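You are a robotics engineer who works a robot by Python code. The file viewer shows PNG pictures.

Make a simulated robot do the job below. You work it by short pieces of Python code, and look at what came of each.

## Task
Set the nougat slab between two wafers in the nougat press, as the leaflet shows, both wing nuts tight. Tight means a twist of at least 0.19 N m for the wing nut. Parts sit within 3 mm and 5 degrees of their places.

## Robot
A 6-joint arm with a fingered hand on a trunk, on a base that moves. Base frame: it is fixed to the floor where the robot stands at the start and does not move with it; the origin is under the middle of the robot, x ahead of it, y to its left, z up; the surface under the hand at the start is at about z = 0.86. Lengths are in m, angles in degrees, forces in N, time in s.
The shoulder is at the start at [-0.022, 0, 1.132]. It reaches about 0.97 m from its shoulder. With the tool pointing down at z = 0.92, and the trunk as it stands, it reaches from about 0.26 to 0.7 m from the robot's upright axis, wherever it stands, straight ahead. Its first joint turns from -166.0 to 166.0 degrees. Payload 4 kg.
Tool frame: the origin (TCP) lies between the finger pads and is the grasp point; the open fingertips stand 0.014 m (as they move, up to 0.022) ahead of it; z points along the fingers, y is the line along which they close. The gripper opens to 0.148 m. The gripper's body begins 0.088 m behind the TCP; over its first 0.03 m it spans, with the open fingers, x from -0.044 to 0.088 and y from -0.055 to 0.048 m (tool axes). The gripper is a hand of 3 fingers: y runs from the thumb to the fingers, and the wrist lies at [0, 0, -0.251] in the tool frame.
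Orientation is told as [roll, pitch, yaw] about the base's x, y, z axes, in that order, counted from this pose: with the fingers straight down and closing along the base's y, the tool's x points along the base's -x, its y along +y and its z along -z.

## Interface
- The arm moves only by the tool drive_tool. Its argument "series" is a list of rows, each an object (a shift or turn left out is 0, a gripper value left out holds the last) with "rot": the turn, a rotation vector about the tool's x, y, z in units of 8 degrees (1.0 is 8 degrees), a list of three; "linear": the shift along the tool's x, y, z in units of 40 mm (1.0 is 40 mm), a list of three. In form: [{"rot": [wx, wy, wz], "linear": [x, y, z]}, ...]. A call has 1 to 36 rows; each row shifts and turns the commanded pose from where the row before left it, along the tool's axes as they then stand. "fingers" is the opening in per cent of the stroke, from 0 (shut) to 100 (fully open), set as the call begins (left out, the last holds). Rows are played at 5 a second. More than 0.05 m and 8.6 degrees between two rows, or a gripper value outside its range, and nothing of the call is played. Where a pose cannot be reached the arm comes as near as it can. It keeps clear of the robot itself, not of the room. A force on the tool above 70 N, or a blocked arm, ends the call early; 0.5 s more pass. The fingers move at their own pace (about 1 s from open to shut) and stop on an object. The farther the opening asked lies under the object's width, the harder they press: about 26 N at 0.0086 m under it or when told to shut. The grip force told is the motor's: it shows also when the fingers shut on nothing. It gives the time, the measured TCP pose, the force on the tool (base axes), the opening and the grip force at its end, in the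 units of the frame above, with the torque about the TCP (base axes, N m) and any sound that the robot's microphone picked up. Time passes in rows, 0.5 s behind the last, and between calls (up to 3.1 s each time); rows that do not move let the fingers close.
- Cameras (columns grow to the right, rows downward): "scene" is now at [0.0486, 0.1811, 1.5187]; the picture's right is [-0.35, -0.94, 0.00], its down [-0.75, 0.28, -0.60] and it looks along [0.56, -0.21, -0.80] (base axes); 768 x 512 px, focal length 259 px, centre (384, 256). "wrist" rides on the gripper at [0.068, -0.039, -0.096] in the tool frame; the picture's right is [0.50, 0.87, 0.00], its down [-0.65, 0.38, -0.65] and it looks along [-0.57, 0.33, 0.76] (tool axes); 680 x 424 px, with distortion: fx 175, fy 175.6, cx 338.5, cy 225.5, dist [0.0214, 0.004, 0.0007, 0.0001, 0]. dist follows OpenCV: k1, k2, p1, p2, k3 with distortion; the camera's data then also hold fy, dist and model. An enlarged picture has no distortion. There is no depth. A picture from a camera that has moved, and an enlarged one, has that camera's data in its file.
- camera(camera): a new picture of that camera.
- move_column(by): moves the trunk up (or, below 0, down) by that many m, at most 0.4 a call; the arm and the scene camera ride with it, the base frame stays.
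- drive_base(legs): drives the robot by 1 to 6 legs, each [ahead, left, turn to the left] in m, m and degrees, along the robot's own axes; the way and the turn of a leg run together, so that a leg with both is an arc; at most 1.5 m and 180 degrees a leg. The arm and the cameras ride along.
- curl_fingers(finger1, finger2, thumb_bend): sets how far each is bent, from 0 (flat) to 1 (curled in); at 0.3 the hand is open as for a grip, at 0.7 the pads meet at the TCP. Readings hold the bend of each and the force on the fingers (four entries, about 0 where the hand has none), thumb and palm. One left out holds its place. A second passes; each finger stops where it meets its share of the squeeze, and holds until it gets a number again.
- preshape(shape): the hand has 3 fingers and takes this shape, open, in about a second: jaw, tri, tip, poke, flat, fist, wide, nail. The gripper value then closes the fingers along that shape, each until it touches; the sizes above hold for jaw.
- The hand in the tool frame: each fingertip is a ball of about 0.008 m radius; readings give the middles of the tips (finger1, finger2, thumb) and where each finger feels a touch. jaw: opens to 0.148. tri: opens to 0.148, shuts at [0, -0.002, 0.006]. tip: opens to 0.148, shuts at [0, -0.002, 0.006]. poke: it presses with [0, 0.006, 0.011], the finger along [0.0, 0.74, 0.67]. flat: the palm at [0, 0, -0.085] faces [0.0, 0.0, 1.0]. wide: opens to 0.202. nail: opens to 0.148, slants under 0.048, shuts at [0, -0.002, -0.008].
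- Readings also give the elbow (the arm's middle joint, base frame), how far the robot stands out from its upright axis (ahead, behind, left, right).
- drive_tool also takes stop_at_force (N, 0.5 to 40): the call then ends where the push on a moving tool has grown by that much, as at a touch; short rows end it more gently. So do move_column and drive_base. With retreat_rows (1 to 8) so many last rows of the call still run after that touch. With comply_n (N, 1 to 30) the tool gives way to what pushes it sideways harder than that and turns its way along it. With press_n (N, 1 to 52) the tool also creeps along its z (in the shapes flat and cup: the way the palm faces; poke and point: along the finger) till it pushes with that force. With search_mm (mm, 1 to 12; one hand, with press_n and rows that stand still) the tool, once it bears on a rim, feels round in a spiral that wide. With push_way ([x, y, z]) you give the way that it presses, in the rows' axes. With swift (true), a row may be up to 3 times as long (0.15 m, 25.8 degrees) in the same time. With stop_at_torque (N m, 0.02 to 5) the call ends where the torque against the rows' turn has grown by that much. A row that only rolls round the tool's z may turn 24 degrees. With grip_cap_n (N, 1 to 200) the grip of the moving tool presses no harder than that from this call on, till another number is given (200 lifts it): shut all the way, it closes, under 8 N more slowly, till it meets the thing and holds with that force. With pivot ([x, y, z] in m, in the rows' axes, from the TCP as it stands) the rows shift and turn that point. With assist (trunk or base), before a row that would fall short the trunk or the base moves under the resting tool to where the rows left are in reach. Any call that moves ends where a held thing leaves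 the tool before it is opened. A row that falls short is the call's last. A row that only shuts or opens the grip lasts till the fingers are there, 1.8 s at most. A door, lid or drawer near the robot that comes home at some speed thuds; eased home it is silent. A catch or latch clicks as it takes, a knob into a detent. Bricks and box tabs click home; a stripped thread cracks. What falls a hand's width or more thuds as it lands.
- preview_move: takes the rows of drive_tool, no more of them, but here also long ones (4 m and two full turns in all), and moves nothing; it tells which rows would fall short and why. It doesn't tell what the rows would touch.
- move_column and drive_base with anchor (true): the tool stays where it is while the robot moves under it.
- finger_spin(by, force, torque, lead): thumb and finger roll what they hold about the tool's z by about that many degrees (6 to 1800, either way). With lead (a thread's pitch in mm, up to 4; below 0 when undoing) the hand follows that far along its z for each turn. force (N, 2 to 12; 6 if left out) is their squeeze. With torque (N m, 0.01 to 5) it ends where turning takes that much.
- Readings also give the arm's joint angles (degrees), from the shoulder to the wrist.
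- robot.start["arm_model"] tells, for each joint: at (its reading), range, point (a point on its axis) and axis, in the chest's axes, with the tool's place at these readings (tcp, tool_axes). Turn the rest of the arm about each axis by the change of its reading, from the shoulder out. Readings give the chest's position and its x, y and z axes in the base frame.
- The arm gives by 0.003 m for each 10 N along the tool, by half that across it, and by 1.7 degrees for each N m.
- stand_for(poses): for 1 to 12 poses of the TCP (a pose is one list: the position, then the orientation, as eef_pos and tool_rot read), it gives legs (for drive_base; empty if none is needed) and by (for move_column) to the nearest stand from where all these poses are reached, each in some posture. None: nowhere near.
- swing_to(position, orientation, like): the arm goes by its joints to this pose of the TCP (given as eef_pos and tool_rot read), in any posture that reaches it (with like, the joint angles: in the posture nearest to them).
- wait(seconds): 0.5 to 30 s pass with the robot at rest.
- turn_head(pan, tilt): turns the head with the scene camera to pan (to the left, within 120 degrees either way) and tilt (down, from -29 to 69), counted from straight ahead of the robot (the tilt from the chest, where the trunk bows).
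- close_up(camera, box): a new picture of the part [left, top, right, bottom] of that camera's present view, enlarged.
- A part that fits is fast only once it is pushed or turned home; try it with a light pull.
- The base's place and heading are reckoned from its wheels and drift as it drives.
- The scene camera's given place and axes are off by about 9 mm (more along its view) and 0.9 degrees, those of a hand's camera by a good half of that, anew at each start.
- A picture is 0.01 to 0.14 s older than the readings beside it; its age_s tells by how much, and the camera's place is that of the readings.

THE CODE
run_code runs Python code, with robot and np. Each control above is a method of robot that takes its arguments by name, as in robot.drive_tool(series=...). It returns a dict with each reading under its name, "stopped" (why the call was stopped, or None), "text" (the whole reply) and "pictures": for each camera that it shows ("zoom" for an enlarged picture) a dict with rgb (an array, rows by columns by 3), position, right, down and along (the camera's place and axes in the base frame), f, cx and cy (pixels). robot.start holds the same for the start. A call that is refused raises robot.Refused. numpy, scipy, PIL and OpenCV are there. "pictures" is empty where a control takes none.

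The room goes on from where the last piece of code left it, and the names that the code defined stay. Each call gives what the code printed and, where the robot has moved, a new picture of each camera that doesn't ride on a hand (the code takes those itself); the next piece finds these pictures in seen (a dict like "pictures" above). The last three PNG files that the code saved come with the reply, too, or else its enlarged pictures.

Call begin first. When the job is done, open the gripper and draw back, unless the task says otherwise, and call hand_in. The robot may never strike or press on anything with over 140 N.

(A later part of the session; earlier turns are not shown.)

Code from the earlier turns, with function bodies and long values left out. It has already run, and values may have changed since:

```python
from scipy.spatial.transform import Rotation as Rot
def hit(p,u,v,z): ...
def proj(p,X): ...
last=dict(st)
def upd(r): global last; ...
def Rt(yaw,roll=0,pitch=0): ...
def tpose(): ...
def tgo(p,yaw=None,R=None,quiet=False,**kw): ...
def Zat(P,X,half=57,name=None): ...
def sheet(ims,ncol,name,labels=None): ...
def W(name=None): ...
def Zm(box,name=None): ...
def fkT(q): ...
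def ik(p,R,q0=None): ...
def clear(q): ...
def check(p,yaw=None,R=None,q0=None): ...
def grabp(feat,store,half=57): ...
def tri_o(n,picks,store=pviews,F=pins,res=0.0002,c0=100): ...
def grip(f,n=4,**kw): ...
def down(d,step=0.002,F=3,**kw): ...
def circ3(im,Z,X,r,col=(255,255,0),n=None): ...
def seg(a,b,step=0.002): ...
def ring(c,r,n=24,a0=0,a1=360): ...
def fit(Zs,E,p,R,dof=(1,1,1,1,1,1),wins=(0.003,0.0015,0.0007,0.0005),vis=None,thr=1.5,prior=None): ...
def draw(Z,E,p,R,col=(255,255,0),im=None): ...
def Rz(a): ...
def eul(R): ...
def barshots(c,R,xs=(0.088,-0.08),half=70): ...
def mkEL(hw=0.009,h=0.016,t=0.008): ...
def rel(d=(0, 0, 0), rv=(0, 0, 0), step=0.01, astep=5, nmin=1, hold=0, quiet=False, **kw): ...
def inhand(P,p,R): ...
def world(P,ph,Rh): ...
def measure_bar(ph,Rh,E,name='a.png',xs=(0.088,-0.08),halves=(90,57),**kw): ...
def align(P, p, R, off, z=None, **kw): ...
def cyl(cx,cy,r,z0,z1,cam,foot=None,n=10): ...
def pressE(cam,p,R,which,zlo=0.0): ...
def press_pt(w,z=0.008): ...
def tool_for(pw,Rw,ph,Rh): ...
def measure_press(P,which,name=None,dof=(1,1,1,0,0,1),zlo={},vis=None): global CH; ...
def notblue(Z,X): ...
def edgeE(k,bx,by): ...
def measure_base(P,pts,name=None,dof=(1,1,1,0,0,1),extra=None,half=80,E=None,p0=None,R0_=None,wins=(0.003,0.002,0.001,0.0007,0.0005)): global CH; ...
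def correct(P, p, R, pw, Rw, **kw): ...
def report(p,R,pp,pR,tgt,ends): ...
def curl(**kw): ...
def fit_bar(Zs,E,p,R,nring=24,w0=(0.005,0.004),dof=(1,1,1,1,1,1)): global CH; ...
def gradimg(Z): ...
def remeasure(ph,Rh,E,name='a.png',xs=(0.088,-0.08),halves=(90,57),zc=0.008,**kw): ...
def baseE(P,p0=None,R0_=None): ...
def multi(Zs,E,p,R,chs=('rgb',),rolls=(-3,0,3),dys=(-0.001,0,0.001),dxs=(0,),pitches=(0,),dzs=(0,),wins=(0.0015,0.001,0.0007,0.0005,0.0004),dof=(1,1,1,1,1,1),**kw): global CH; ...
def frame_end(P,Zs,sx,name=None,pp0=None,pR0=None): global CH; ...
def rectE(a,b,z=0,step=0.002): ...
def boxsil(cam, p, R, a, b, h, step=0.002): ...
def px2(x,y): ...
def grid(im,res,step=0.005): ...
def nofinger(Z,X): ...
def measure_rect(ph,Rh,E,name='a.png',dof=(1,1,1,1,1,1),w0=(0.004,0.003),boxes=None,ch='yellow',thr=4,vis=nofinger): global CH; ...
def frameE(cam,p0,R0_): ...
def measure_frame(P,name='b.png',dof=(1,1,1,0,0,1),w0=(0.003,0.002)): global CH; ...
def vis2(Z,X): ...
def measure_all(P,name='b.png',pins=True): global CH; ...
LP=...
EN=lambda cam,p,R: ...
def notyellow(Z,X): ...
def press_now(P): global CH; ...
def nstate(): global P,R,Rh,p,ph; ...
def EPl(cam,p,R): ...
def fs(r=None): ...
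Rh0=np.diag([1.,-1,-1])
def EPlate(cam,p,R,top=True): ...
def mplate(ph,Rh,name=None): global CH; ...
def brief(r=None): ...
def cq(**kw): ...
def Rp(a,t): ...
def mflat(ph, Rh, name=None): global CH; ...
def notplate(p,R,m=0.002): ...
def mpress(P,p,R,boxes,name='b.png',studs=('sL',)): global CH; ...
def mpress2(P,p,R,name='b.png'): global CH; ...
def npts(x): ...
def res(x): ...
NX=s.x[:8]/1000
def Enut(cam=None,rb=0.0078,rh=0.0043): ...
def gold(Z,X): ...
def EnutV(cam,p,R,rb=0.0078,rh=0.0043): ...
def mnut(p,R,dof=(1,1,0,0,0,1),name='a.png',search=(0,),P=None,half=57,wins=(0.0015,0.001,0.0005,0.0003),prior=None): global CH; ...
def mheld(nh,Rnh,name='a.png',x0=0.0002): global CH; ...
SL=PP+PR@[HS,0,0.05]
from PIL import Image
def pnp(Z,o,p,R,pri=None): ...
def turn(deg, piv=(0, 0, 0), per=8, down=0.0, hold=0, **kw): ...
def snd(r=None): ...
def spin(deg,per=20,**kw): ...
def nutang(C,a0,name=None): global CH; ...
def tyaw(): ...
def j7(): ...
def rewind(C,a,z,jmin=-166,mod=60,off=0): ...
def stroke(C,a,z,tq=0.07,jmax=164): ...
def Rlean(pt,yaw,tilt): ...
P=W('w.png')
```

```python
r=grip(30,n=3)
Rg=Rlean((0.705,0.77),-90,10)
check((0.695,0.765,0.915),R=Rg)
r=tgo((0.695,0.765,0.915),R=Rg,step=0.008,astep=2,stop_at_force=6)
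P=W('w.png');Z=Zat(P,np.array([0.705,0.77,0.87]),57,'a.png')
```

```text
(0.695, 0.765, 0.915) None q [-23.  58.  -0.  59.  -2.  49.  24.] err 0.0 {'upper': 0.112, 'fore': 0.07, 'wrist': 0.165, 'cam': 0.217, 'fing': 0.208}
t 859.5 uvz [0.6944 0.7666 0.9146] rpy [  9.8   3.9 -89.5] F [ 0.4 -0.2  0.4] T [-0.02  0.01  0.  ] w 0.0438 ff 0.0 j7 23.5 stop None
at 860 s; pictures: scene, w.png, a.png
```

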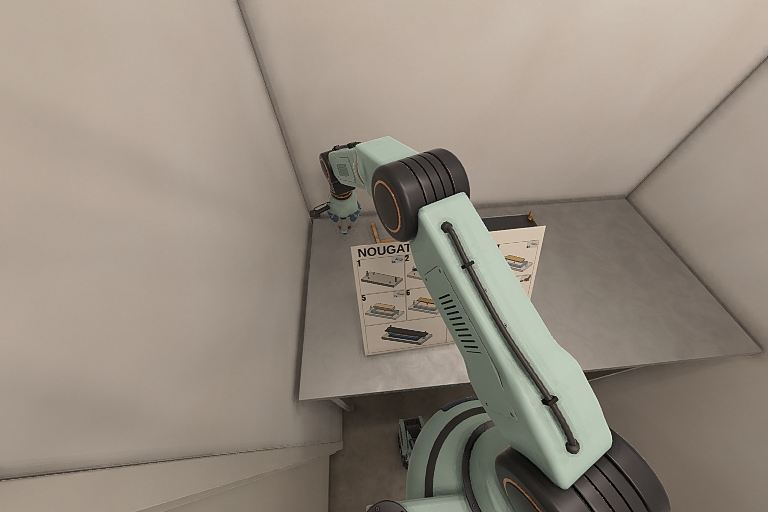

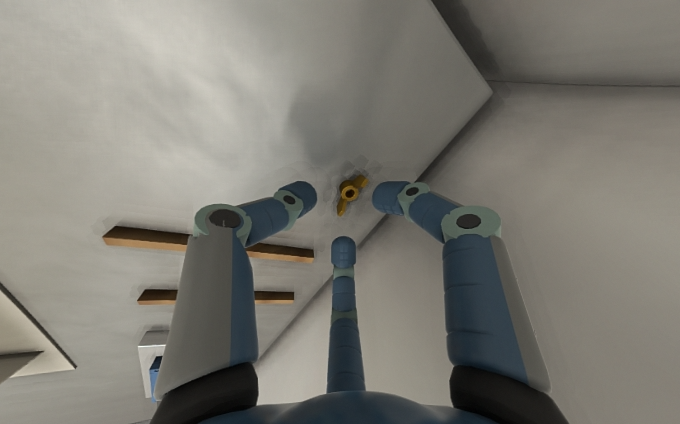

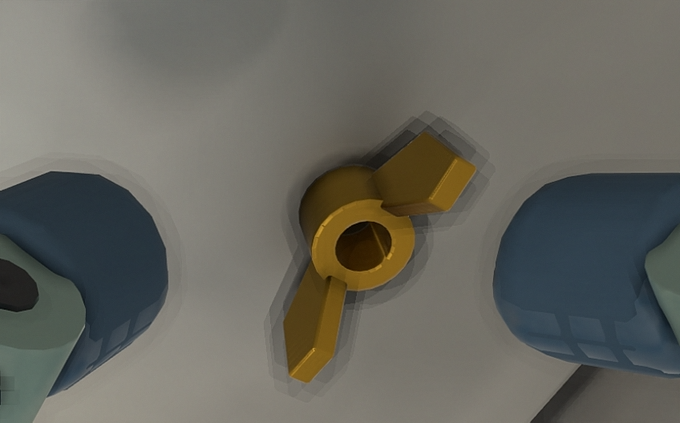

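```python
c0=np.ravel(hit(Z,363,246,0.870));c0[2]=0.860
w1=np.ravel(hit(Z,453,182,0.880));w2=np.ravel(hit(Z,310,366,0.880));a=np.degrees(np.arctan2(*(w1-w2)[[1,0]]));print(c0,a)
P,Z,p,R,_,_=mnut(c0,Rz(a),search=(0,-0.001,0.001),name=None)
a=np.degrees(np.arctan2(R[1,0],R[0,0]));n2=p.copy()
Rg=Rlean((0.705,0.77),a-180,9)
# tips' centre (tool z=0.006) over the nut's axis at 13 mm height
tp=n2+[0,0,0.016]-Rg@[0,0,0.006];check(tp,R=Rg)
r=tgo(tp+[0,0,0.012],R=Rg,step=0.008,astep=2,stop_at_force=5)
r=grip(24,n=3)
r=rel((0,0,-0.020),step=0.0015,stop_at_force=2);fs()
P,Z,p,R,nh2,_=mnut(n2,Rz(a),search=(0,-0.001,0.001))
print(clear(np.array(last['joint angles'])))
```

```text
[0.7107 0.7663 0.86  ] 86.65185563080269
nut [0.7105 0.7663 0.86  ] [ 0.    0.   86.53] (118, 0.08, 0.91) hand [-2.02  5.7  56.84] [ 9.46 -4.47  3.26]
[0.7097 0.766  0.8819] None q [-23.  65.  -0.  51.  -2.  52.  26.] err 0.0 {'upper': 0.068, 'fore': 0.043, 'wrist': 0.181, 'cam': 0.25, 'fing': 0.237}
t 861.0 uvz [0.7082 0.7644 0.8949] rpy [  7.8   3.9 -92.9] F [-0.1 -0.6  0.2] T [0.   0.02 0.01] w 0.0438 ff 0.1 j7 25.8 stop None 
t 865.1 uvz [0.7094 0.7644 0.8785] rpy [  7.9   4.  -92.8] F [0.4 0.5 1.1] T [-0.02  0.01 -0.04] w 0.0361 ff 0.0 j7 25.8 stop stopped in row 14: the force on the tool changed by as much as was asked; the commanded pose now lies on the row's line, as far along as the tool got 
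F [0.6, 0.3, 1.1] fing [0.0, 0.1, 0.0, 0.0, 0.7, 0.0] [None, None, [-0.0048, -0.0285, 0.0141]] [[0.0226, 0.0116, 0.0052], [-0.0215, 0.0128, 0.0064], [-0.001, -0.0259, 0.0054]]
nut [0.7095 0.7682 0.86  ] [ 0.    0.   86.36] (100, 0.115, 0.95) hand [ 2.22 -2.78 18.03] [ 7.9  -3.98  0.2 ]
{'upper': 0.066, 'fore': 0.04, 'wrist': 0.181, 'cam': 0.25, 'fing': 0.239}
at 865 s; pictures: scene, a.png
```

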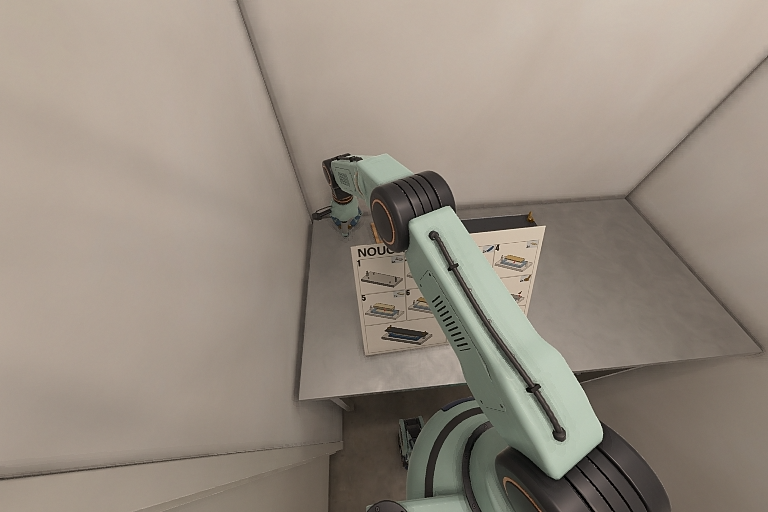

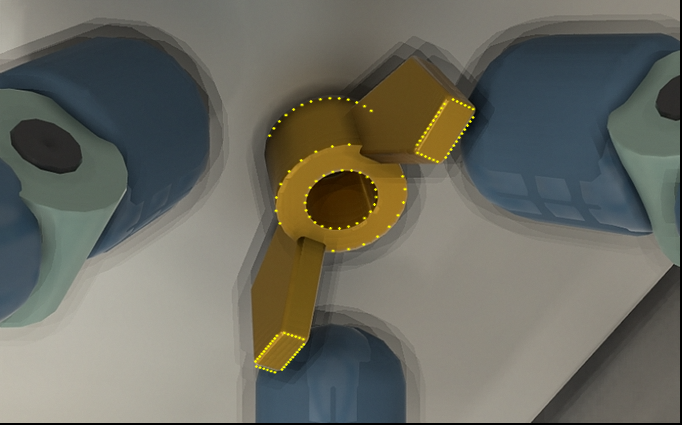

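```python
r=grip(14,n=4,grip_cap_n=5);fs()
ims=[]
tp0,_=tpose()
for k,(u,tilt,z) in enumerate([(0.69,7,0.878),(0.665,4,0.8775),(0.635,1,0.877)]):
    Rg=Rlean((0.705,0.77),a-180,tilt);check((u,0.763,z),R=Rg)
    for i in range(4):
        r=tgo((u,0.763,z),R=Rg,step=0.004,astep=1,stop_at_force=5)
        if not r['stopped'] or 'left the tool' not in r['stopped']: break
    fs()
    P=W();Z=Zat(P,P['cp']-[0,0,0.008],57);ims.append(Z['rgb'])
    if r['stopped']: break
sheet(ims,2,'a.png')
```

```text
F [0.4, -0.1, 0.7] fing [0.8, 0.3, 0.0, 0.0, 0.9, 0.0] [[0.011, 0.0016, 0.006], [-0.0115, -0.0012, 0.003], [0.0019, -0.0099, 0.0066]] [[0.012, 0.0079, 0.0038], [-0.0117, 0.0076, 0.0039], [0.0005, -0.0155, 0.005]]
(0.69, 0.763, 0.878) None q [-23.  63.   0.  55.  -2.  51.  27.] err 0.0 {'upper': 0.081, 'fore': 0.046, 'wrist': 0.17, 'cam': 0.238, 'fing': 0.225}
STOPPED stopped in row 4: the held thing left the tool; the commanded pose is now the measured one
t 868.0 uvz [0.6979 0.7634 0.8772] rpy [  7.1   3.5 -93.1] F [-0.2 -0.7  1.5] T [ 0.01 -0.05 -0.02] w 0.0202 ff 0.1 j7 26.6 stop stopped in row 4: the held thing left the tool; the commanded pose is now the measured one 
t 868.9 uvz [0.6917 0.7649 0.8783] rpy [  6.6   3.2 -93.4] F [ 1.  -0.6  0.6] T [-0.04 -0.04  0.03] w 0.0202 ff 0.0 j7 27.2 stop None 
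F [0.6, -1.0, 0.6] fing [0.1, 0.1, 0.0, 0.1, 0.0, 0.1] None [[0.0164, 0.0091, 0.0064], [-0.0158, 0.0097, 0.0068], [0.0001, -0.0173, 0.0059]]
(0.665, 0.763, 0.8775) None q [-24.  61.   0.  59.  -2.  52.  28.] err 0.0 {'upper': 0.095, 'fore': 0.049, 'wrist': 0.157, 'cam': 0.223, 'fing': 0.207}
t 870.7 uvz [0.6657 0.7612 0.8788] rpy [  3.5   1.8 -93.4] F [ 0.6 -0.1  0.2] T [-0.02 -0.01  0.  ] w 0.0202 ff 0.0 j7 27.6 stop None 
F [0.5, -0.4, 0.2] fing [0.1, 0.0, 0.1, 0.1, 0.1, 0.0] None [[0.0164, 0.0091, 0.0064], [-0.0158, 0.0097, 0.0068], [0.0001, -0.0173, 0.0059]]
(0.635, 0.763, 0.877) None q [-25.  58.  -0.  65.  -2.  52.  29.] err 0.0 {'upper': 0.112, 'fore': 0.05, 'wrist': 0.14, 'cam': 0.204, 'fing': 0.186}
t 872.8 uvz [0.6339 0.7631 0.8767] rpy [  1.    0.6 -93.5] F [-0.5 -0.6 -0.2] T [0.04 0.03 0.03] w 0.0202 ff 0.0 j7 29.2 stop None 
F [-0.7, -0.3, -0.2] fing [0.0, 0.1, 0.0, 0.0, 0.1, 0.1] None [[0.0164, 0.0091, 0.0064], [-0.0158, 0.0097, 0.0068], [0.0001, -0.0173, 0.0059]]
at 873 s; pictures: scene, a.png
```

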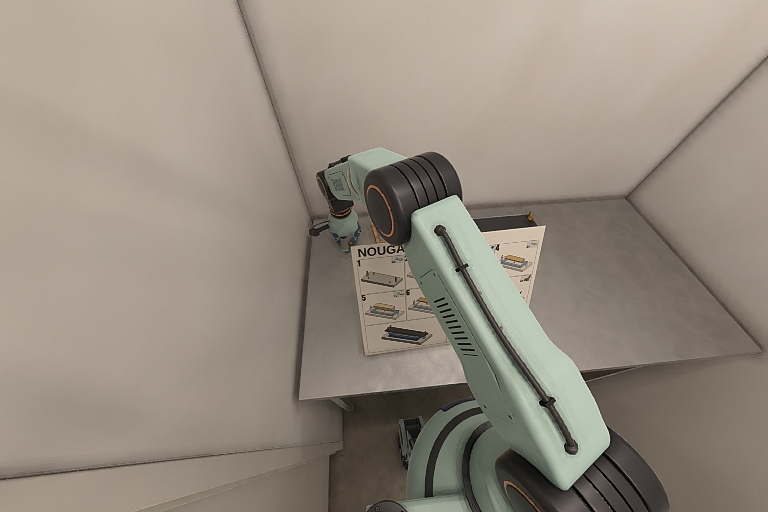

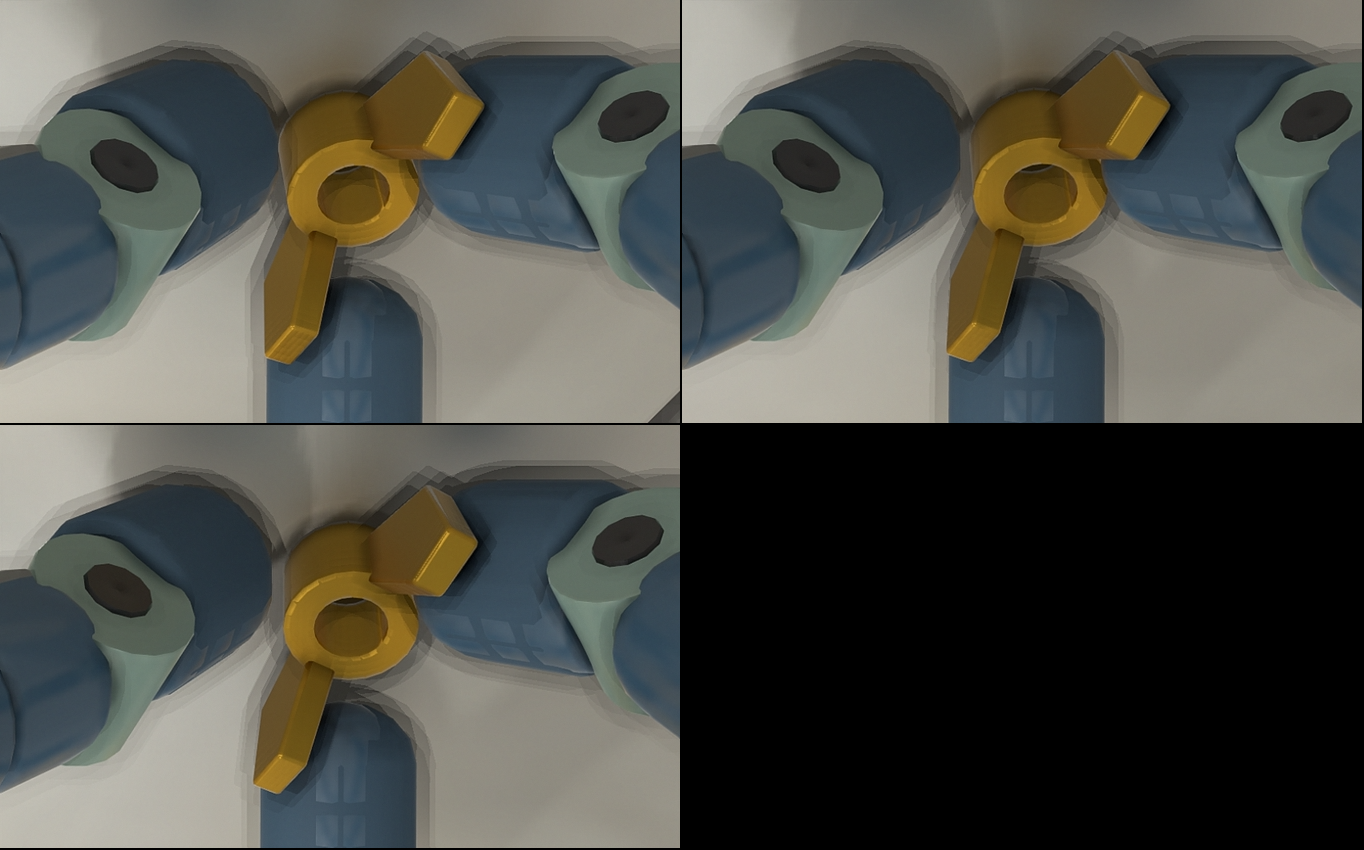

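```python
r=grip(28,n=4,grip_cap_n=30)
r=tgo((0.634,0.763,0.925),yaw=a-180,step=0.008,astep=1)
r=upd(robot.preshape(shape='nail'));r=grip(26,n=6);fs()
P,Z,p,R,_,_=mnut(np.array([0.634,0.763,0.86]),Rz(a),search=(0,-0.0015,0.0015),name='a.png')
n2=p.copy();a=np.degrees(np.arctan2(R[1,0],R[0,0]))
P=W('w.png')
def ray_tool(uv,off=0.010):
    c=P['cR'].T@(P['position']-P['cp']);d=P['cR'].T@(np.ravel(hit(P,*uv,0.86))-P['position']);n=np.array([0.5,-0.866,0])
    t=(off-c@n)/(d@n);X=c+t*d;return np.round([X@[0.866,0.5,0],X[2]],4)
print(ray_tool((490,218)),ray_tool((411,199)))
```

```text
t 876.0 uvz [0.6327 0.7645 0.9261] rpy [  0.1  -0.5 -93.4] F [ 0.9  0.1 -0.1] T [ 0.   -0.03 -0.01] w 0.0404 ff 0.0 j7 29.5 stop None 
F [0.0, 0.8, 0.4] fing [0.1, 0.0, 0.0, 0.1, 0.0, 0.1] None [[0.0241, 0.0128, -0.0083], [-0.0237, 0.0136, -0.0087], [0.0003, -0.0271, -0.0079]]
nut [0.6352 0.7668 0.86  ] [ 0.    0.   86.61] (111, 0.092, 0.98) hand [ 3.6   0.37 64.94] [ 0.13  0.53 -0.08]
[ 0.0608 -0.0445] [ 0.0423 -0.0176]
at 881 s; pictures: scene, a.png, w.png
```

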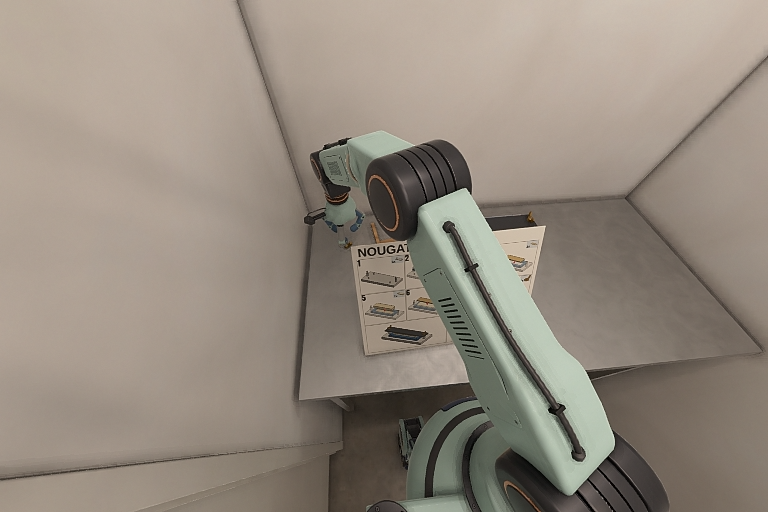

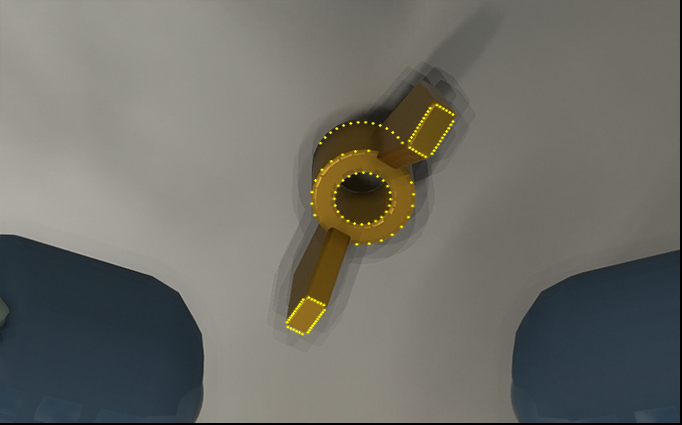

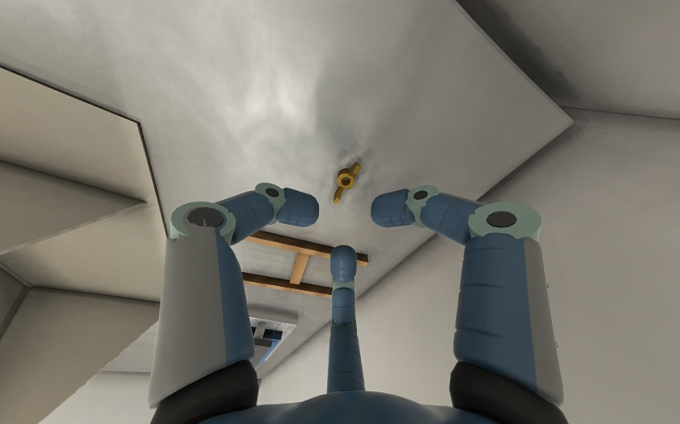

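```python
r=grip(30,n=3)
P=W();r=align(P,n2,Rz(a),(0,-0.001),z=0.872,step=0.006,stop_at_force=4);fs()
P,Z,p,R,nh,Rnh=mnut(n2,Rz(a),search=(0,-0.0012,0.0012),name=None)
r=align(P,p,R,(0,-0.0015),z=0.866,step=0.003);fs()
r=rel((0,0,-0.010),step=0.001,stop_at_force=2.0);fs();print(clear(np.array(last['joint angles'])))
r=rel((0,0,0.0004),step=0.001,hold=1);fs()
P,Z,p,R,nh,Rnh=mnut(p,R,search=(0,-0.0012,0.0012))
```

```text
t 884.3 uvz [0.636  0.7667 0.8725] rpy [ -0.1   0.  -93.4] F [0.2 0.2 0.1] T [ 0.   -0.05 -0.05] w 0.0431 ff 0.0 j7 29.2 stop None 
F [0.3, 0.1, 0.1] fing [0.0, 0.1, 0.0, 0.1, 0.0, 0.1] None [[0.0264, 0.0152, -0.0079], [-0.0256, 0.015, -0.0084], [-0.0004, -0.0296, -0.0077]]
nut [0.6364 0.7655 0.86  ] [ 0.    0.   86.66] (113, 0.056, 0.95) hand [-1.04 -1.14 12.89] [ 0.08  0.07 -0.15]
t 885.1 uvz [0.6353 0.7661 0.8644] rpy [ -0.1   0.  -93.5] F [ 1.1 -0.2 -0.1] T [ 0.02  0.01 -0.02] w 0.0431 ff 0.0 j7 29.1 stop None 
F [0.9, -0.7, -0.1] fing [0.0, 0.1, 0.1, 0.0, 0.0, 0.0] None [[0.0264, 0.0152, -0.0079], [-0.0256, 0.015, -0.0084], [-0.0004, -0.0296, -0.0077]]
t 887.2 uvz [0.6375 0.7661 0.8595] rpy [ -0.2  -0.  -93.3] F [-0.  -0.2 -0.2] T [ 0.   -0.03 -0.04] w 0.0434 ff 0.1 j7 28.9 stop stopped in row 8: the force on the tool changed by as much as was asked; the commanded pose now lies on the row's line, as far along as the tool got 
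F [-0.1, -0.2, -0.2] fing [0.3, 0.1, 0.0, 0.1, 0.0, 0.1] [[0.0201, 0.0169, -0.0004], None, None] [[0.0264, 0.0152, -0.0079], [-0.0256, 0.015, -0.0084], [-0.0004, -0.0296, -0.0077]]
{'upper': 0.093, 'fore': 0.038, 'wrist': 0.147, 'cam': 0.216, 'fing': 0.198}
t 887.9 uvz [0.6374 0.766  0.8595] rpy [ -0.2  -0.  -93.3] F [-0.  -0.4  0.4] T [ 0.04 -0.    0.02] w 0.0434 ff 0.0 j7 28.9 stop None 
F [-0.2, -0.4, 0.4] fing [1.0, 0.0, 0.0, 0.1, 0.1, 0.0] [[0.0207, 0.015, -0.0002], None, None] [[0.0264, 0.0152, -0.0079], [-0.0256, 0.015, -0.0084], [-0.0004, -0.0296, -0.0077]]
nut [0.6355 0.7647 0.86  ] [ 0.    0.   86.58] (97, 0.057, 0.96) hand [-0.5  -1.99  1.03] [-0.06 -0.06 -0.03]
at 888 s; pictures: scene, a.png
```

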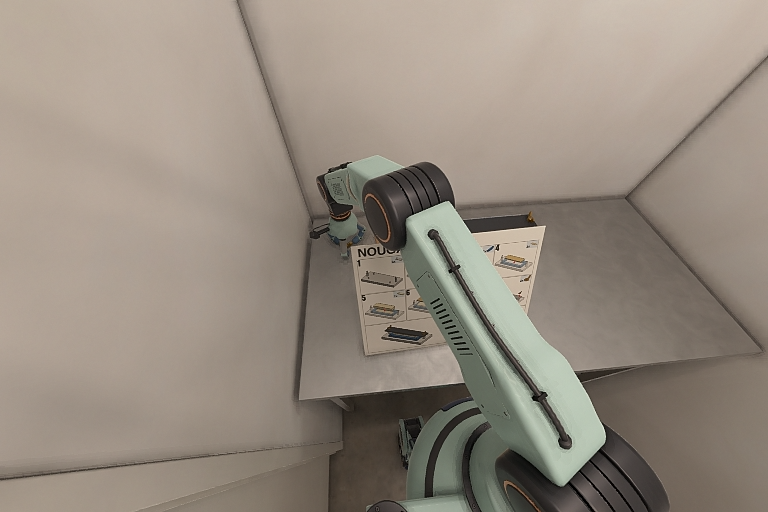

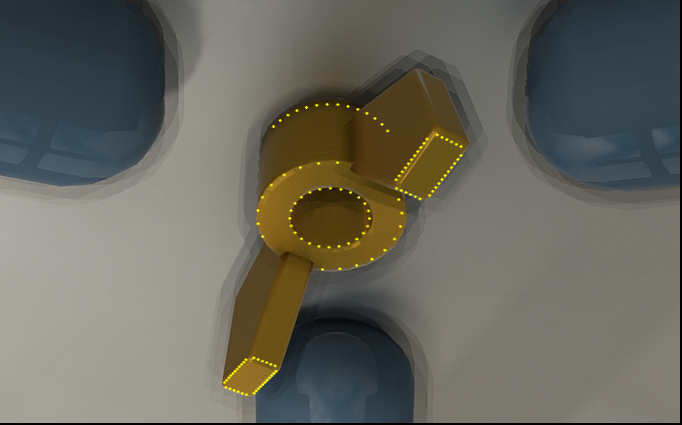

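```python
r=grip(20,n=4,grip_cap_n=8);fs()
r=grip(0,n=8,grip_cap_n=6);fs();print(r['finger_force'],r['width'])
r=grip(0,n=5);fs();print(r['finger_force'],r['width'])
r=rel((0,0,0.005),step=0.002,hold=2);fs()
nh=np.array([0.0002,-0.0023,-0.001]);Rnh=Rh0.copy()
P,Z,p,R,nh,Rnh=mheld(nh,Rnh,None)
for d in [(-0.012,0,0.002),(0.012,0,-0.002)]: r=rel(d,step=0.008,quiet=True)
r=upd(robot.wait(seconds=6));fs()
P,Z,p,R,nh,Rnh=mheld(nh,Rnh)
```

```text
F [-0.3, 0.2, 1.1] fing [0.1, 0.0, 0.1, 0.0, 0.0, 0.0] None [[0.0197, 0.0109, -0.0071], [-0.0189, 0.0106, -0.0083], [-0.0002, -0.0232, -0.008]]
F [0.1, 0.9, 0.0] fing [3.3, 3.4, 0.1, 0.1, 4.8, 0.1] [[0.0078, 0.0027, -0.0087], [-0.0081, 0.0036, -0.0094], [-0.0001, -0.01, -0.008]] [[0.0112, 0.0069, -0.0097], [-0.012, 0.0072, -0.0089], [0.0, -0.0146, -0.0081]]
5.8 0.0132
F [1.2, 0.3, 0.3] fing [4.0, 4.3, 0.0, 0.0, 5.6, 0.0] [[0.0085, 0.0033, -0.0091], [-0.0086, 0.003, -0.009], [-0.0004, -0.0096, -0.0096]] [[0.0112, 0.0069, -0.0097], [-0.0114, 0.0076, -0.0092], [0.0001, -0.0149, -0.0091]]
6.2 0.0136
t 894.2 uvz [0.6368 0.7661 0.8661] rpy [ -0.2  -0.  -93.3] F [ 0.  -0.1 -0.6] T [-0.03 -0.03 -0.01] w 0.0136 ff 5.8 j7 28.9 stop None 
F [0.0, -0.1, -0.6] fing [3.9, 4.3, 0.0, 0.1, 5.5, 0.1] [[0.0077, 0.0026, -0.0092], [-0.0081, 0.0029, -0.0091], [0.0002, -0.0094, -0.0093]] [[0.0112, 0.0069, -0.0097], [-0.0114, 0.0076, -0.0092], [0.0001, -0.0149, -0.0091]]
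nut [0.6357 0.7665 0.8685] [-2.09 -0.46 86.79] (81, 0.071, 0.96) hand [ 0.67 -1.98 -2.43] [-2.2   0.4  -0.27]
F [0.5, 1.2, -0.5] fing [3.8, 4.6, 0.0, 0.1, 5.2, 0.0] [[0.0067, 0.004, -0.0087], [-0.0067, 0.0039, -0.0082], [-0.0001, -0.0089, -0.0088]] [[0.0124, 0.0076, -0.0095], [-0.0114, 0.0076, -0.0092], [0.0001, -0.0149, -0.0091]]
nut [0.6358 0.7671 0.8694] [-1.67 -2.67 88.95] (76, 0.075, 0.97) hand [ 1.7  -2.03 -3.05] [-1.79  2.61 -2.44]
at 902 s; pictures: scene, a.png
```

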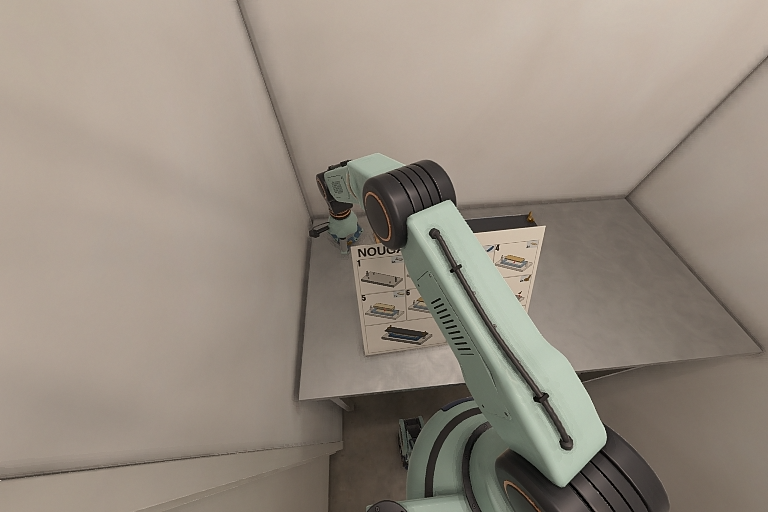

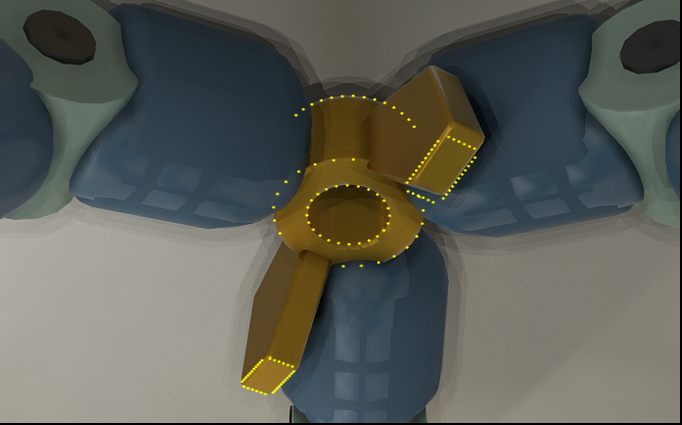

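```python
r=tgo((0.635,0.76,0.915),yaw=-93,step=0.008)
r=tgo((0.63,0.60,0.925),yaw=-90,step=0.012);fs()
r=tgo((0.63,0.54,0.95),yaw=-90,step=0.01)
for y in (-60,-30,0,55): check((0.63,0.54,0.95),y)
r=tgo((0.63,0.54,0.95),yaw=55,step=0.01,astep=8);fs()
r=tgo((SL[0],SL[1],0.95),yaw=55,step=0.01);fs()
P=W();p,R=world(P,nh,Rnh)
Z=Zat(P,p+R@[0,0,0.004],62)
im=Z['rgb'].astype(float);im=np.clip((im/255)**0.75*330,0,255).astype(np.uint8)
Image.fromarray(im[:,180:520]).resize((1020,1272),Image.BICUBIC).save('a.png')
X=npts(NX)@R.T+p;print(((proj(Z,X)-[180,0])*3).round(0).tolist());print(((proj(Z,SL)-[180,0])*3).round(0))
```

```text
t 903.4 uvz [0.6352 0.7607 0.9147] rpy [ -0.1   0.1 -92.8] F [ 0.6 -0.4 -0.2] T [-0.01  0.02  0.01] w 0.0136 ff 6.2 j7 28.0 stop None 
t 906.7 uvz [0.6298 0.5994 0.9261] rpy [  0.    0.  -90.3] F [ 0.4 -0.5 -0.9] T [-0.01  0.   -0.02] w 0.0136 ff 5.8 j7 11.2 stop None 
F [0.1, -0.6, -0.9] fing [3.7, 4.5, 0.0, 0.1, 5.1, 0.0] [[0.0074, 0.0046, -0.009], [-0.0069, 0.0039, -0.0086], [0.0005, -0.0091, -0.0095]] [[0.0111, 0.0074, -0.0092], [-0.0114, 0.0076, -0.0092], [0.0001, -0.0149, -0.0091]]
t 908.5 uvz [0.6305 0.5396 0.948 ] rpy [  0.1   0.  -90. ] F [ 0.5 -0.2 -0.6] T [ 0.02 -0.01 -0.03] w 0.0136 ff 5.6 j7 4.5 stop None 
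(0.63, 0.54, 0.95) -60 q [ -5.  43.  -0.  82.  -1.  50. -25.] err 0.0 {'upper': 0.185, 'fore': 0.107, 'wrist': 0.136, 'cam': 0.107, 'fing': 0.146}
(0.63, 0.54, 0.95) -30 q [ -5.  43.   0.  82.  -1.  50. -55.] err 0.0 {'upper': 0.185, 'fore': 0.107, 'wrist': 0.136, 'cam': 0.098, 'fing': 0.146}
(0.63, 0.54, 0.95) 0 q [ -5.  43.   0.  82.  -1.  50. -85.] err 0.0 {'upper': 0.185, 'fore': 0.107, 'wrist': 0.136, 'cam': 0.108, 'fing': 0.146}
(0.63, 0.54, 0.95) 55 q [  -5.   43.    0.   82.   -1.   50. -140.] err 0.0 {'upper': 0.185, 'fore': 0.107, 'wrist': 0.136, 'cam': 0.168, 'fing': 0.146}
t 912.7 uvz [0.6299 0.5393 0.9517] rpy [ 0.3  0.2 55.2] F [0.1 0.6 0.3] T [-0.    0.01  0.  ] w 0.0135 ff 5.9 j7 -140.6 stop None 
F [0.3, 0.5, 0.3] fing [4.2, 4.2, 0.0, 0.0, 4.9, 0.0] [[0.0075, 0.0032, -0.0088], [-0.0073, 0.0043, -0.009], [0.0002, -0.0081, -0.0079]] [[0.011, 0.0079, -0.0081], [-0.0111, 0.0078, -0.0091], [0.0001, -0.0149, -0.0091]]
t 915.2 uvz [0.6293 0.431  0.9482] rpy [-0.1 -0.1 55. ] F [-0.2 -0.1  0.3] T [-0.02  0.01  0.  ] w 0.0135 ff 5.6 j7 -151.6 stop None 
F [-0.2, 0.0, 0.3] fing [4.2, 4.3, 0.0, 0.0, 4.9, 0.1] [[0.0072, 0.004, -0.0097], [-0.0077, 0.0037, -0.0087], [-0.0003, -0.0095, -0.0088]] [[0.011, 0.0079, -0.0081], [-0.0111, 0.0078, -0.0091], [0.0001, -0.0149, -0.0091]]
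[[486.0, 751.0], [188.0, 1214.0], [272.0, 1244.0], [346.0, 1169.0], [259.0, 1137.0], [634.0, 678.0], [733.0, 721.0], [846.0, 575.0], [745.0, 529.0], [233.0, 982.0], [704.0, 361.0]]
[[502. 369.]]
at 915 s; pictures: scene, a.png
```

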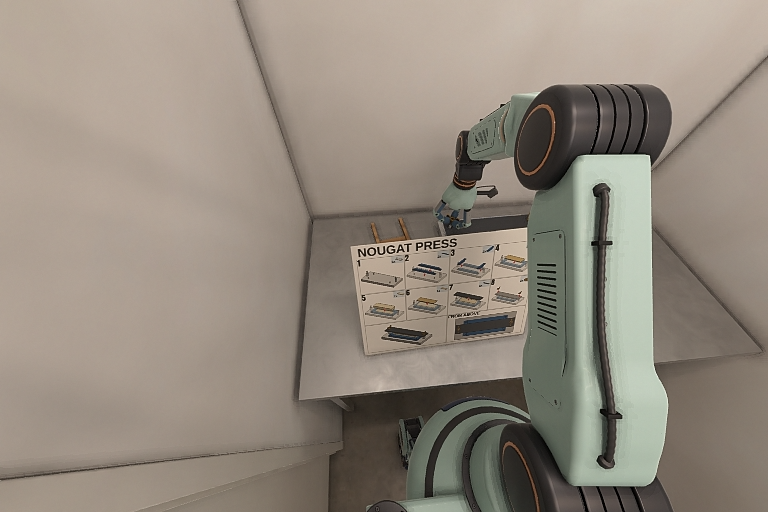

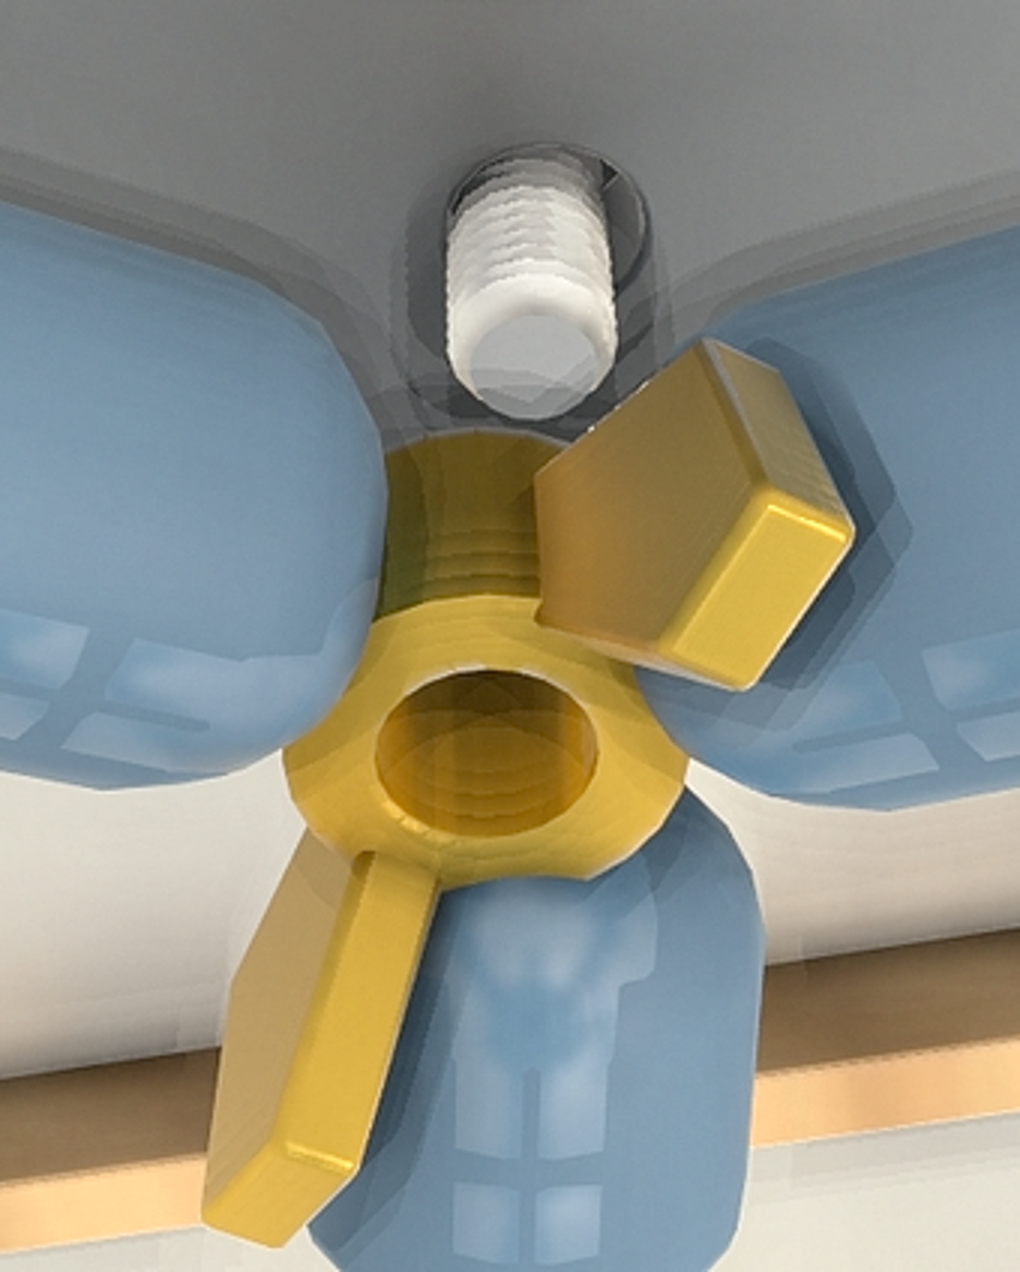

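```python
o=np.array([(487,751),(201,1217),(281,1249),(358,1170),(278,1140),(657,652),(745,691),(856,532),(768,492),(232,985),(703,340)])/3+[180,0]
p,R=pnp(Z,o,p,R);a_,b_=inhand(P,p,R);print(p,eul(R),(a_*1000).round(2),eul(b_@Rh0))
st=np.ravel(hit(Z,535/3+180,366/3,SL[2]));print('stud',st,SL,'in tool',(P['cR'].T@(st-P['cp'])*1000).round(2))
# slide along the view ray to x=0.7 mm, as worked for the first nut
c=P['cR'].T@(P['position']-P['cp']);d=(a_-c);nh=a_+d*(0.0007-a_[0])/d[0];Rnh=b_;print(nh*1000)
p,R=world(P,nh,Rnh);an=np.degrees(np.arctan2(R[1,0],R[0,0]))
r=correct(P,p,R,st+[0,0,0.008],Rz(an),step=0.004,hold=1)
P=W();p,R=world(P,nh,Rnh);print(p,eul(R));Z1=Zat(P,p+R@[0,0,0.004],57)
sheet([draw(Z1,np.vstack([ring((0,0,0),0.004),ring((0,0,-0.010),0.004)]),st,np.eye(3)),draw(Z1,np.vstack([ring((0,0,0),0.004),ring((0,0,-(p[2]-0.9231)),0.004)]),p,np.eye(3))],2,'a.png')
```

```text
res 1.08
[0.6299 0.4291 0.9498] [   0.22    0.59 -122.8 ] [ 1.01 -2.15 -2.33] [ 0.1  -0.39 -2.18]
stud [0.6273 0.4308 0.9331] [0.6288 0.4309 0.9331] in tool [ 1.16  0.98 14.31]
[ 0.7    -1.9514 -1.891 ]
t 916.4 uvz [0.6273 0.4321 0.9402] rpy [ 0.   0.4 55. ] F [ 0.4 -0.4  0.4] T [ 0.    0.01 -0.03] w 0.0134 ff 6.2 j7 -150.9 stop None 
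[0.6282 0.4318 0.9418] [   0.17    0.01 -122.72]
at 916 s; pictures: scene, a.png
```

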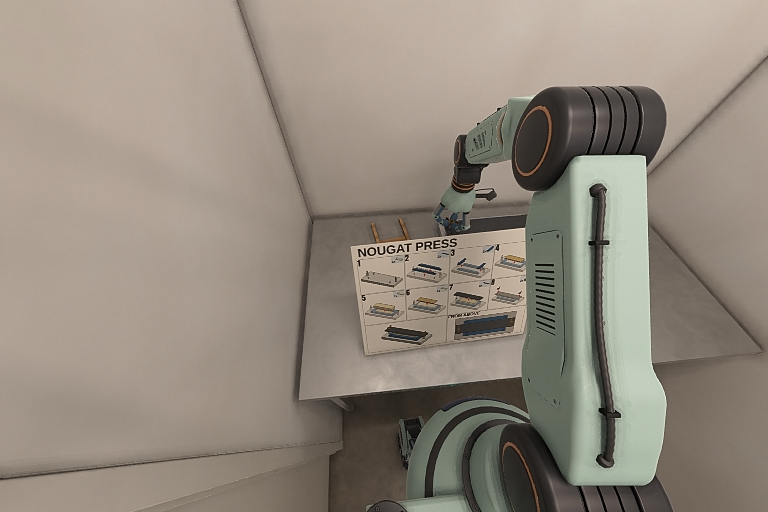

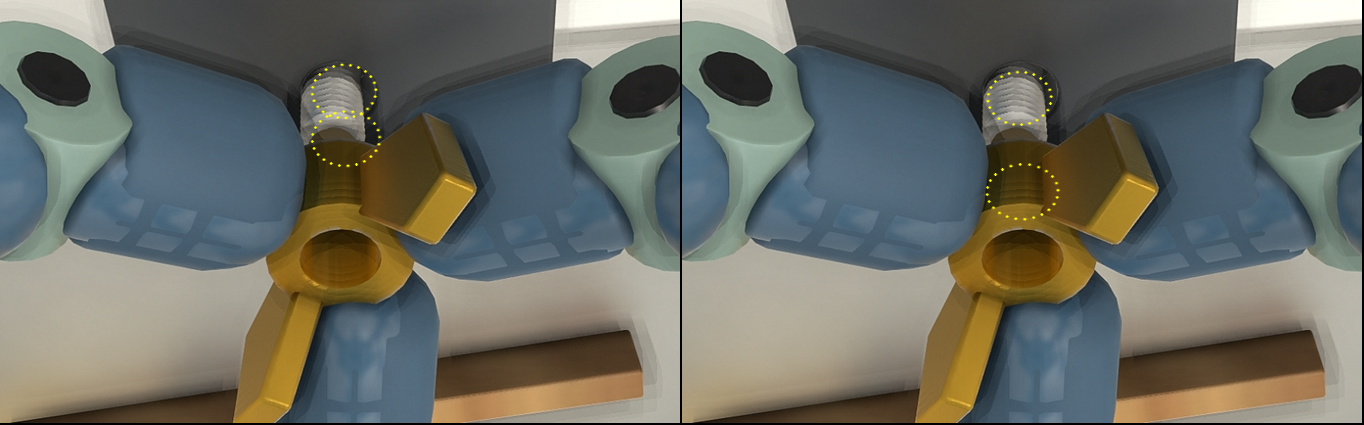

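```python
r=rel((0.0003,-0.0002,-0.018),step=0.001,stop_at_force=2.0);fs();snd()
P=W();p,R=world(P,nh,Rnh);print(p,eul(R));Z2=Zat(P,p+R@[0,0,0.004],57)
sheet([draw(Z2,EnutV(P['position'],p,R),p,R),P['rgb']],2,'a.png')
```

```text
t 919.9 uvz [0.6274 0.4321 0.9266] rpy [ 0.   0.4 55. ] F [ 0.4  0.8 -1. ] T [ 0.02 -0.   -0.01] w 0.0139 ff 5.2 j7 -151.0 stop stopped in row 15: the force on the tool changed by as much as was asked; the commanded pose now lies on the row's line, as far along as the tool got 
F [0.7, 0.5, -1.0] fing [3.9, 4.4, 0.1, 0.0, 5.6, 0.1] [[0.0069, 0.0025, -0.0089], [-0.0065, 0.004, -0.0089], [0.0003, -0.0097, -0.0087]] [[0.0105, 0.0061, -0.0085], [-0.0109, 0.0072, -0.0087], [0.0001, -0.0149, -0.0091]]
   | torque: [0.02, -0.01, -0.01]
   | stopped in row 15: the force on the tool changed by as much as was asked; the commanded pose now lies on the row's line, as far along as the tool got
[0.6274 0.4314 0.9279] [   0.02    0.   -122.73]
at 920 s; pictures: scene, a.png
```

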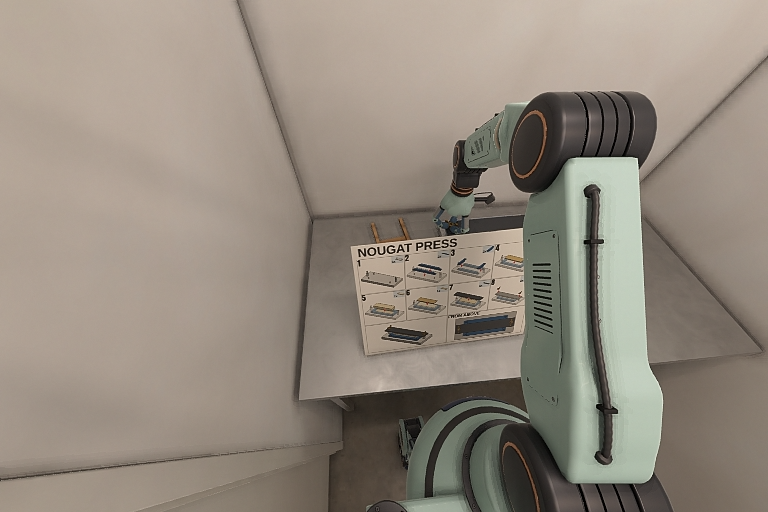

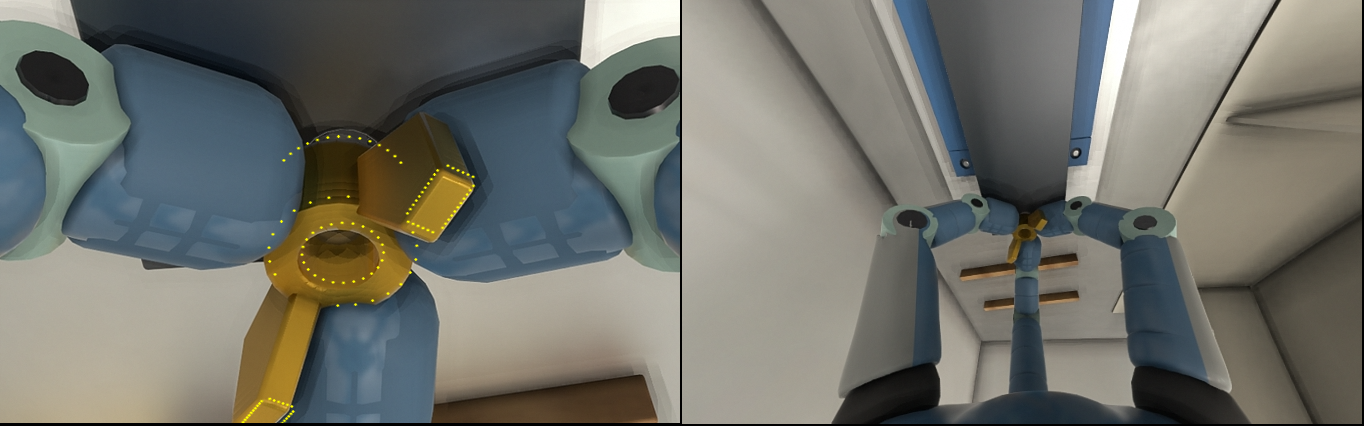

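```python
r=turn(80,nh,press_n=3,stop_at_torque=0.12);fs();snd()
for k in range(2):
    if r['stopped']: break
    r=turn(110,nh,down=0.0004,hold=2,stop_at_force=8,stop_at_torque=0.12);fs();snd()
if not r['stopped']:
    r=rel((0,0,0.003),step=0.001,hold=2,stop_at_force=3.5);fs();snd()
    r=upd(robot.wait(seconds=0.6));fs();snd()
P=W();p,R=world(P,nh,Rnh);print(p,eul(R));Z2=Zat(P,p+R@[0,0,0.004],57)
sheet([draw(Z2,EnutV(P['position'],p,R),p,R),P['rgb']],2,'a.png')
```

```text
t 922.4 uvz [0.6293 0.4334 0.9257] rpy [  0.1   0.4 -25.5] F [0.6 1.6 2.2] T [ 0.   -0.01  0.01] w 0.0139 ff 5.4 j7 -71.4 stop None 
F [1.3, 1.2, 2.2] fing [4.3, 5.8, 0.0, 0.1, 4.7, 0.0] [[0.0057, 0.0041, -0.0081], [-0.0069, 0.0039, -0.0091], [-0.001, -0.009, -0.0089]] [[0.0108, 0.0062, -0.0077], [-0.0111, 0.0081, -0.0096], [0.0001, -0.0149, -0.0091]]
   | torque: [0.0, -0.01, 0.01]
t 925.8 uvz [0.6282 0.43   0.9256] rpy [   0.1    0.4 -135.6] F [-0.1  3.1  1.6] T [0.   0.02 0.03] w 0.0137 ff 5.7 j7 38.3 stop None 
F [1.3, 2.8, 1.6] fing [4.0, 4.0, 0.0, 0.1, 6.1, 0.0] [[0.0068, 0.004, -0.009], [-0.007, 0.0027, -0.009], [-0.0003, -0.0091, -0.0085]] [[0.0127, 0.0075, -0.0089], [-0.0118, 0.007, -0.0094], [-0.0003, -0.0154, -0.0084]]
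   | mean force: [2.39, 2.3, 0.35]
   | torque: [0.01, 0.02, 0.03]
t 929.2 uvz [0.6261 0.4317 0.9251] rpy [ -0.1   0.3 114.7] F [3.8 0.3 0. ] T [ 0.   -0.01  0.04] w 0.013 ff 6.0 j7 148.8 stop None 
F [3.6, -1.4, 0.0] fing [2.9, 3.5, 0.0, 0.0, 7.1, 0.0] [[0.0065, 0.0037, -0.0078], [-0.0083, 0.0018, -0.0092], [-0.0003, -0.0101, -0.0082]] [[0.0112, 0.0068, -0.0079], [-0.0118, 0.007, -0.0094], [-0.0008, -0.0155, -0.0082]]
   | mean force: [3.53, -0.92, 0.5]
   | torque: [0.0, -0.01, 0.04]
t 930.8 uvz [0.6261 0.4319 0.9256] rpy [  0.    0.3 114.7] F [ 3.4  0.2 -0.5] T [-0.01  0.04  0.01] w 0.0129 ff 5.9 j7 148.9 stop stopped in row 5: the force on the tool changed by as much as was asked; the commanded pose now lies on the row's line, as far along as the tool got 
F [3.2, -1.3, -0.5] fing [3.0, 2.3, 0.0, 0.0, 6.4, 0.1] [[0.0059, 0.0035, -0.008], [-0.0072, 0.003, -0.0092], [0.0, -0.0102, -0.0087]] [[0.0112, 0.0068, -0.0079], [-0.0118, 0.007, -0.0094], [-0.0008, -0.0155, -0.0082]]
   | torque: [0.01, 0.04, 0.01]
   | stopped in row 5: the force on the tool changed by as much as was asked; the commanded pose now lies on the row's line, as far along as the tool got
F [4.5, -0.7, -0.5] fing [3.1, 2.3, 0.0, 0.0, 6.4, 0.0] [[0.0058, 0.0026, -0.0076], [-0.0066, 0.0029, -0.009], [-0.0001, -0.0096, -0.0083]] [[0.0112, 0.0068, -0.0079], [-0.0118, 0.007, -0.0094], [-0.0008, -0.0155, -0.0082]]
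   | mean force: [3.58, -1.53, -0.81]
   | torque: [0.0, 0.02, -0.02]
[0.6284 0.4309 0.9273] [  0.09   0.26 -63.02]
at 931 s; pictures: scene, a.png
```

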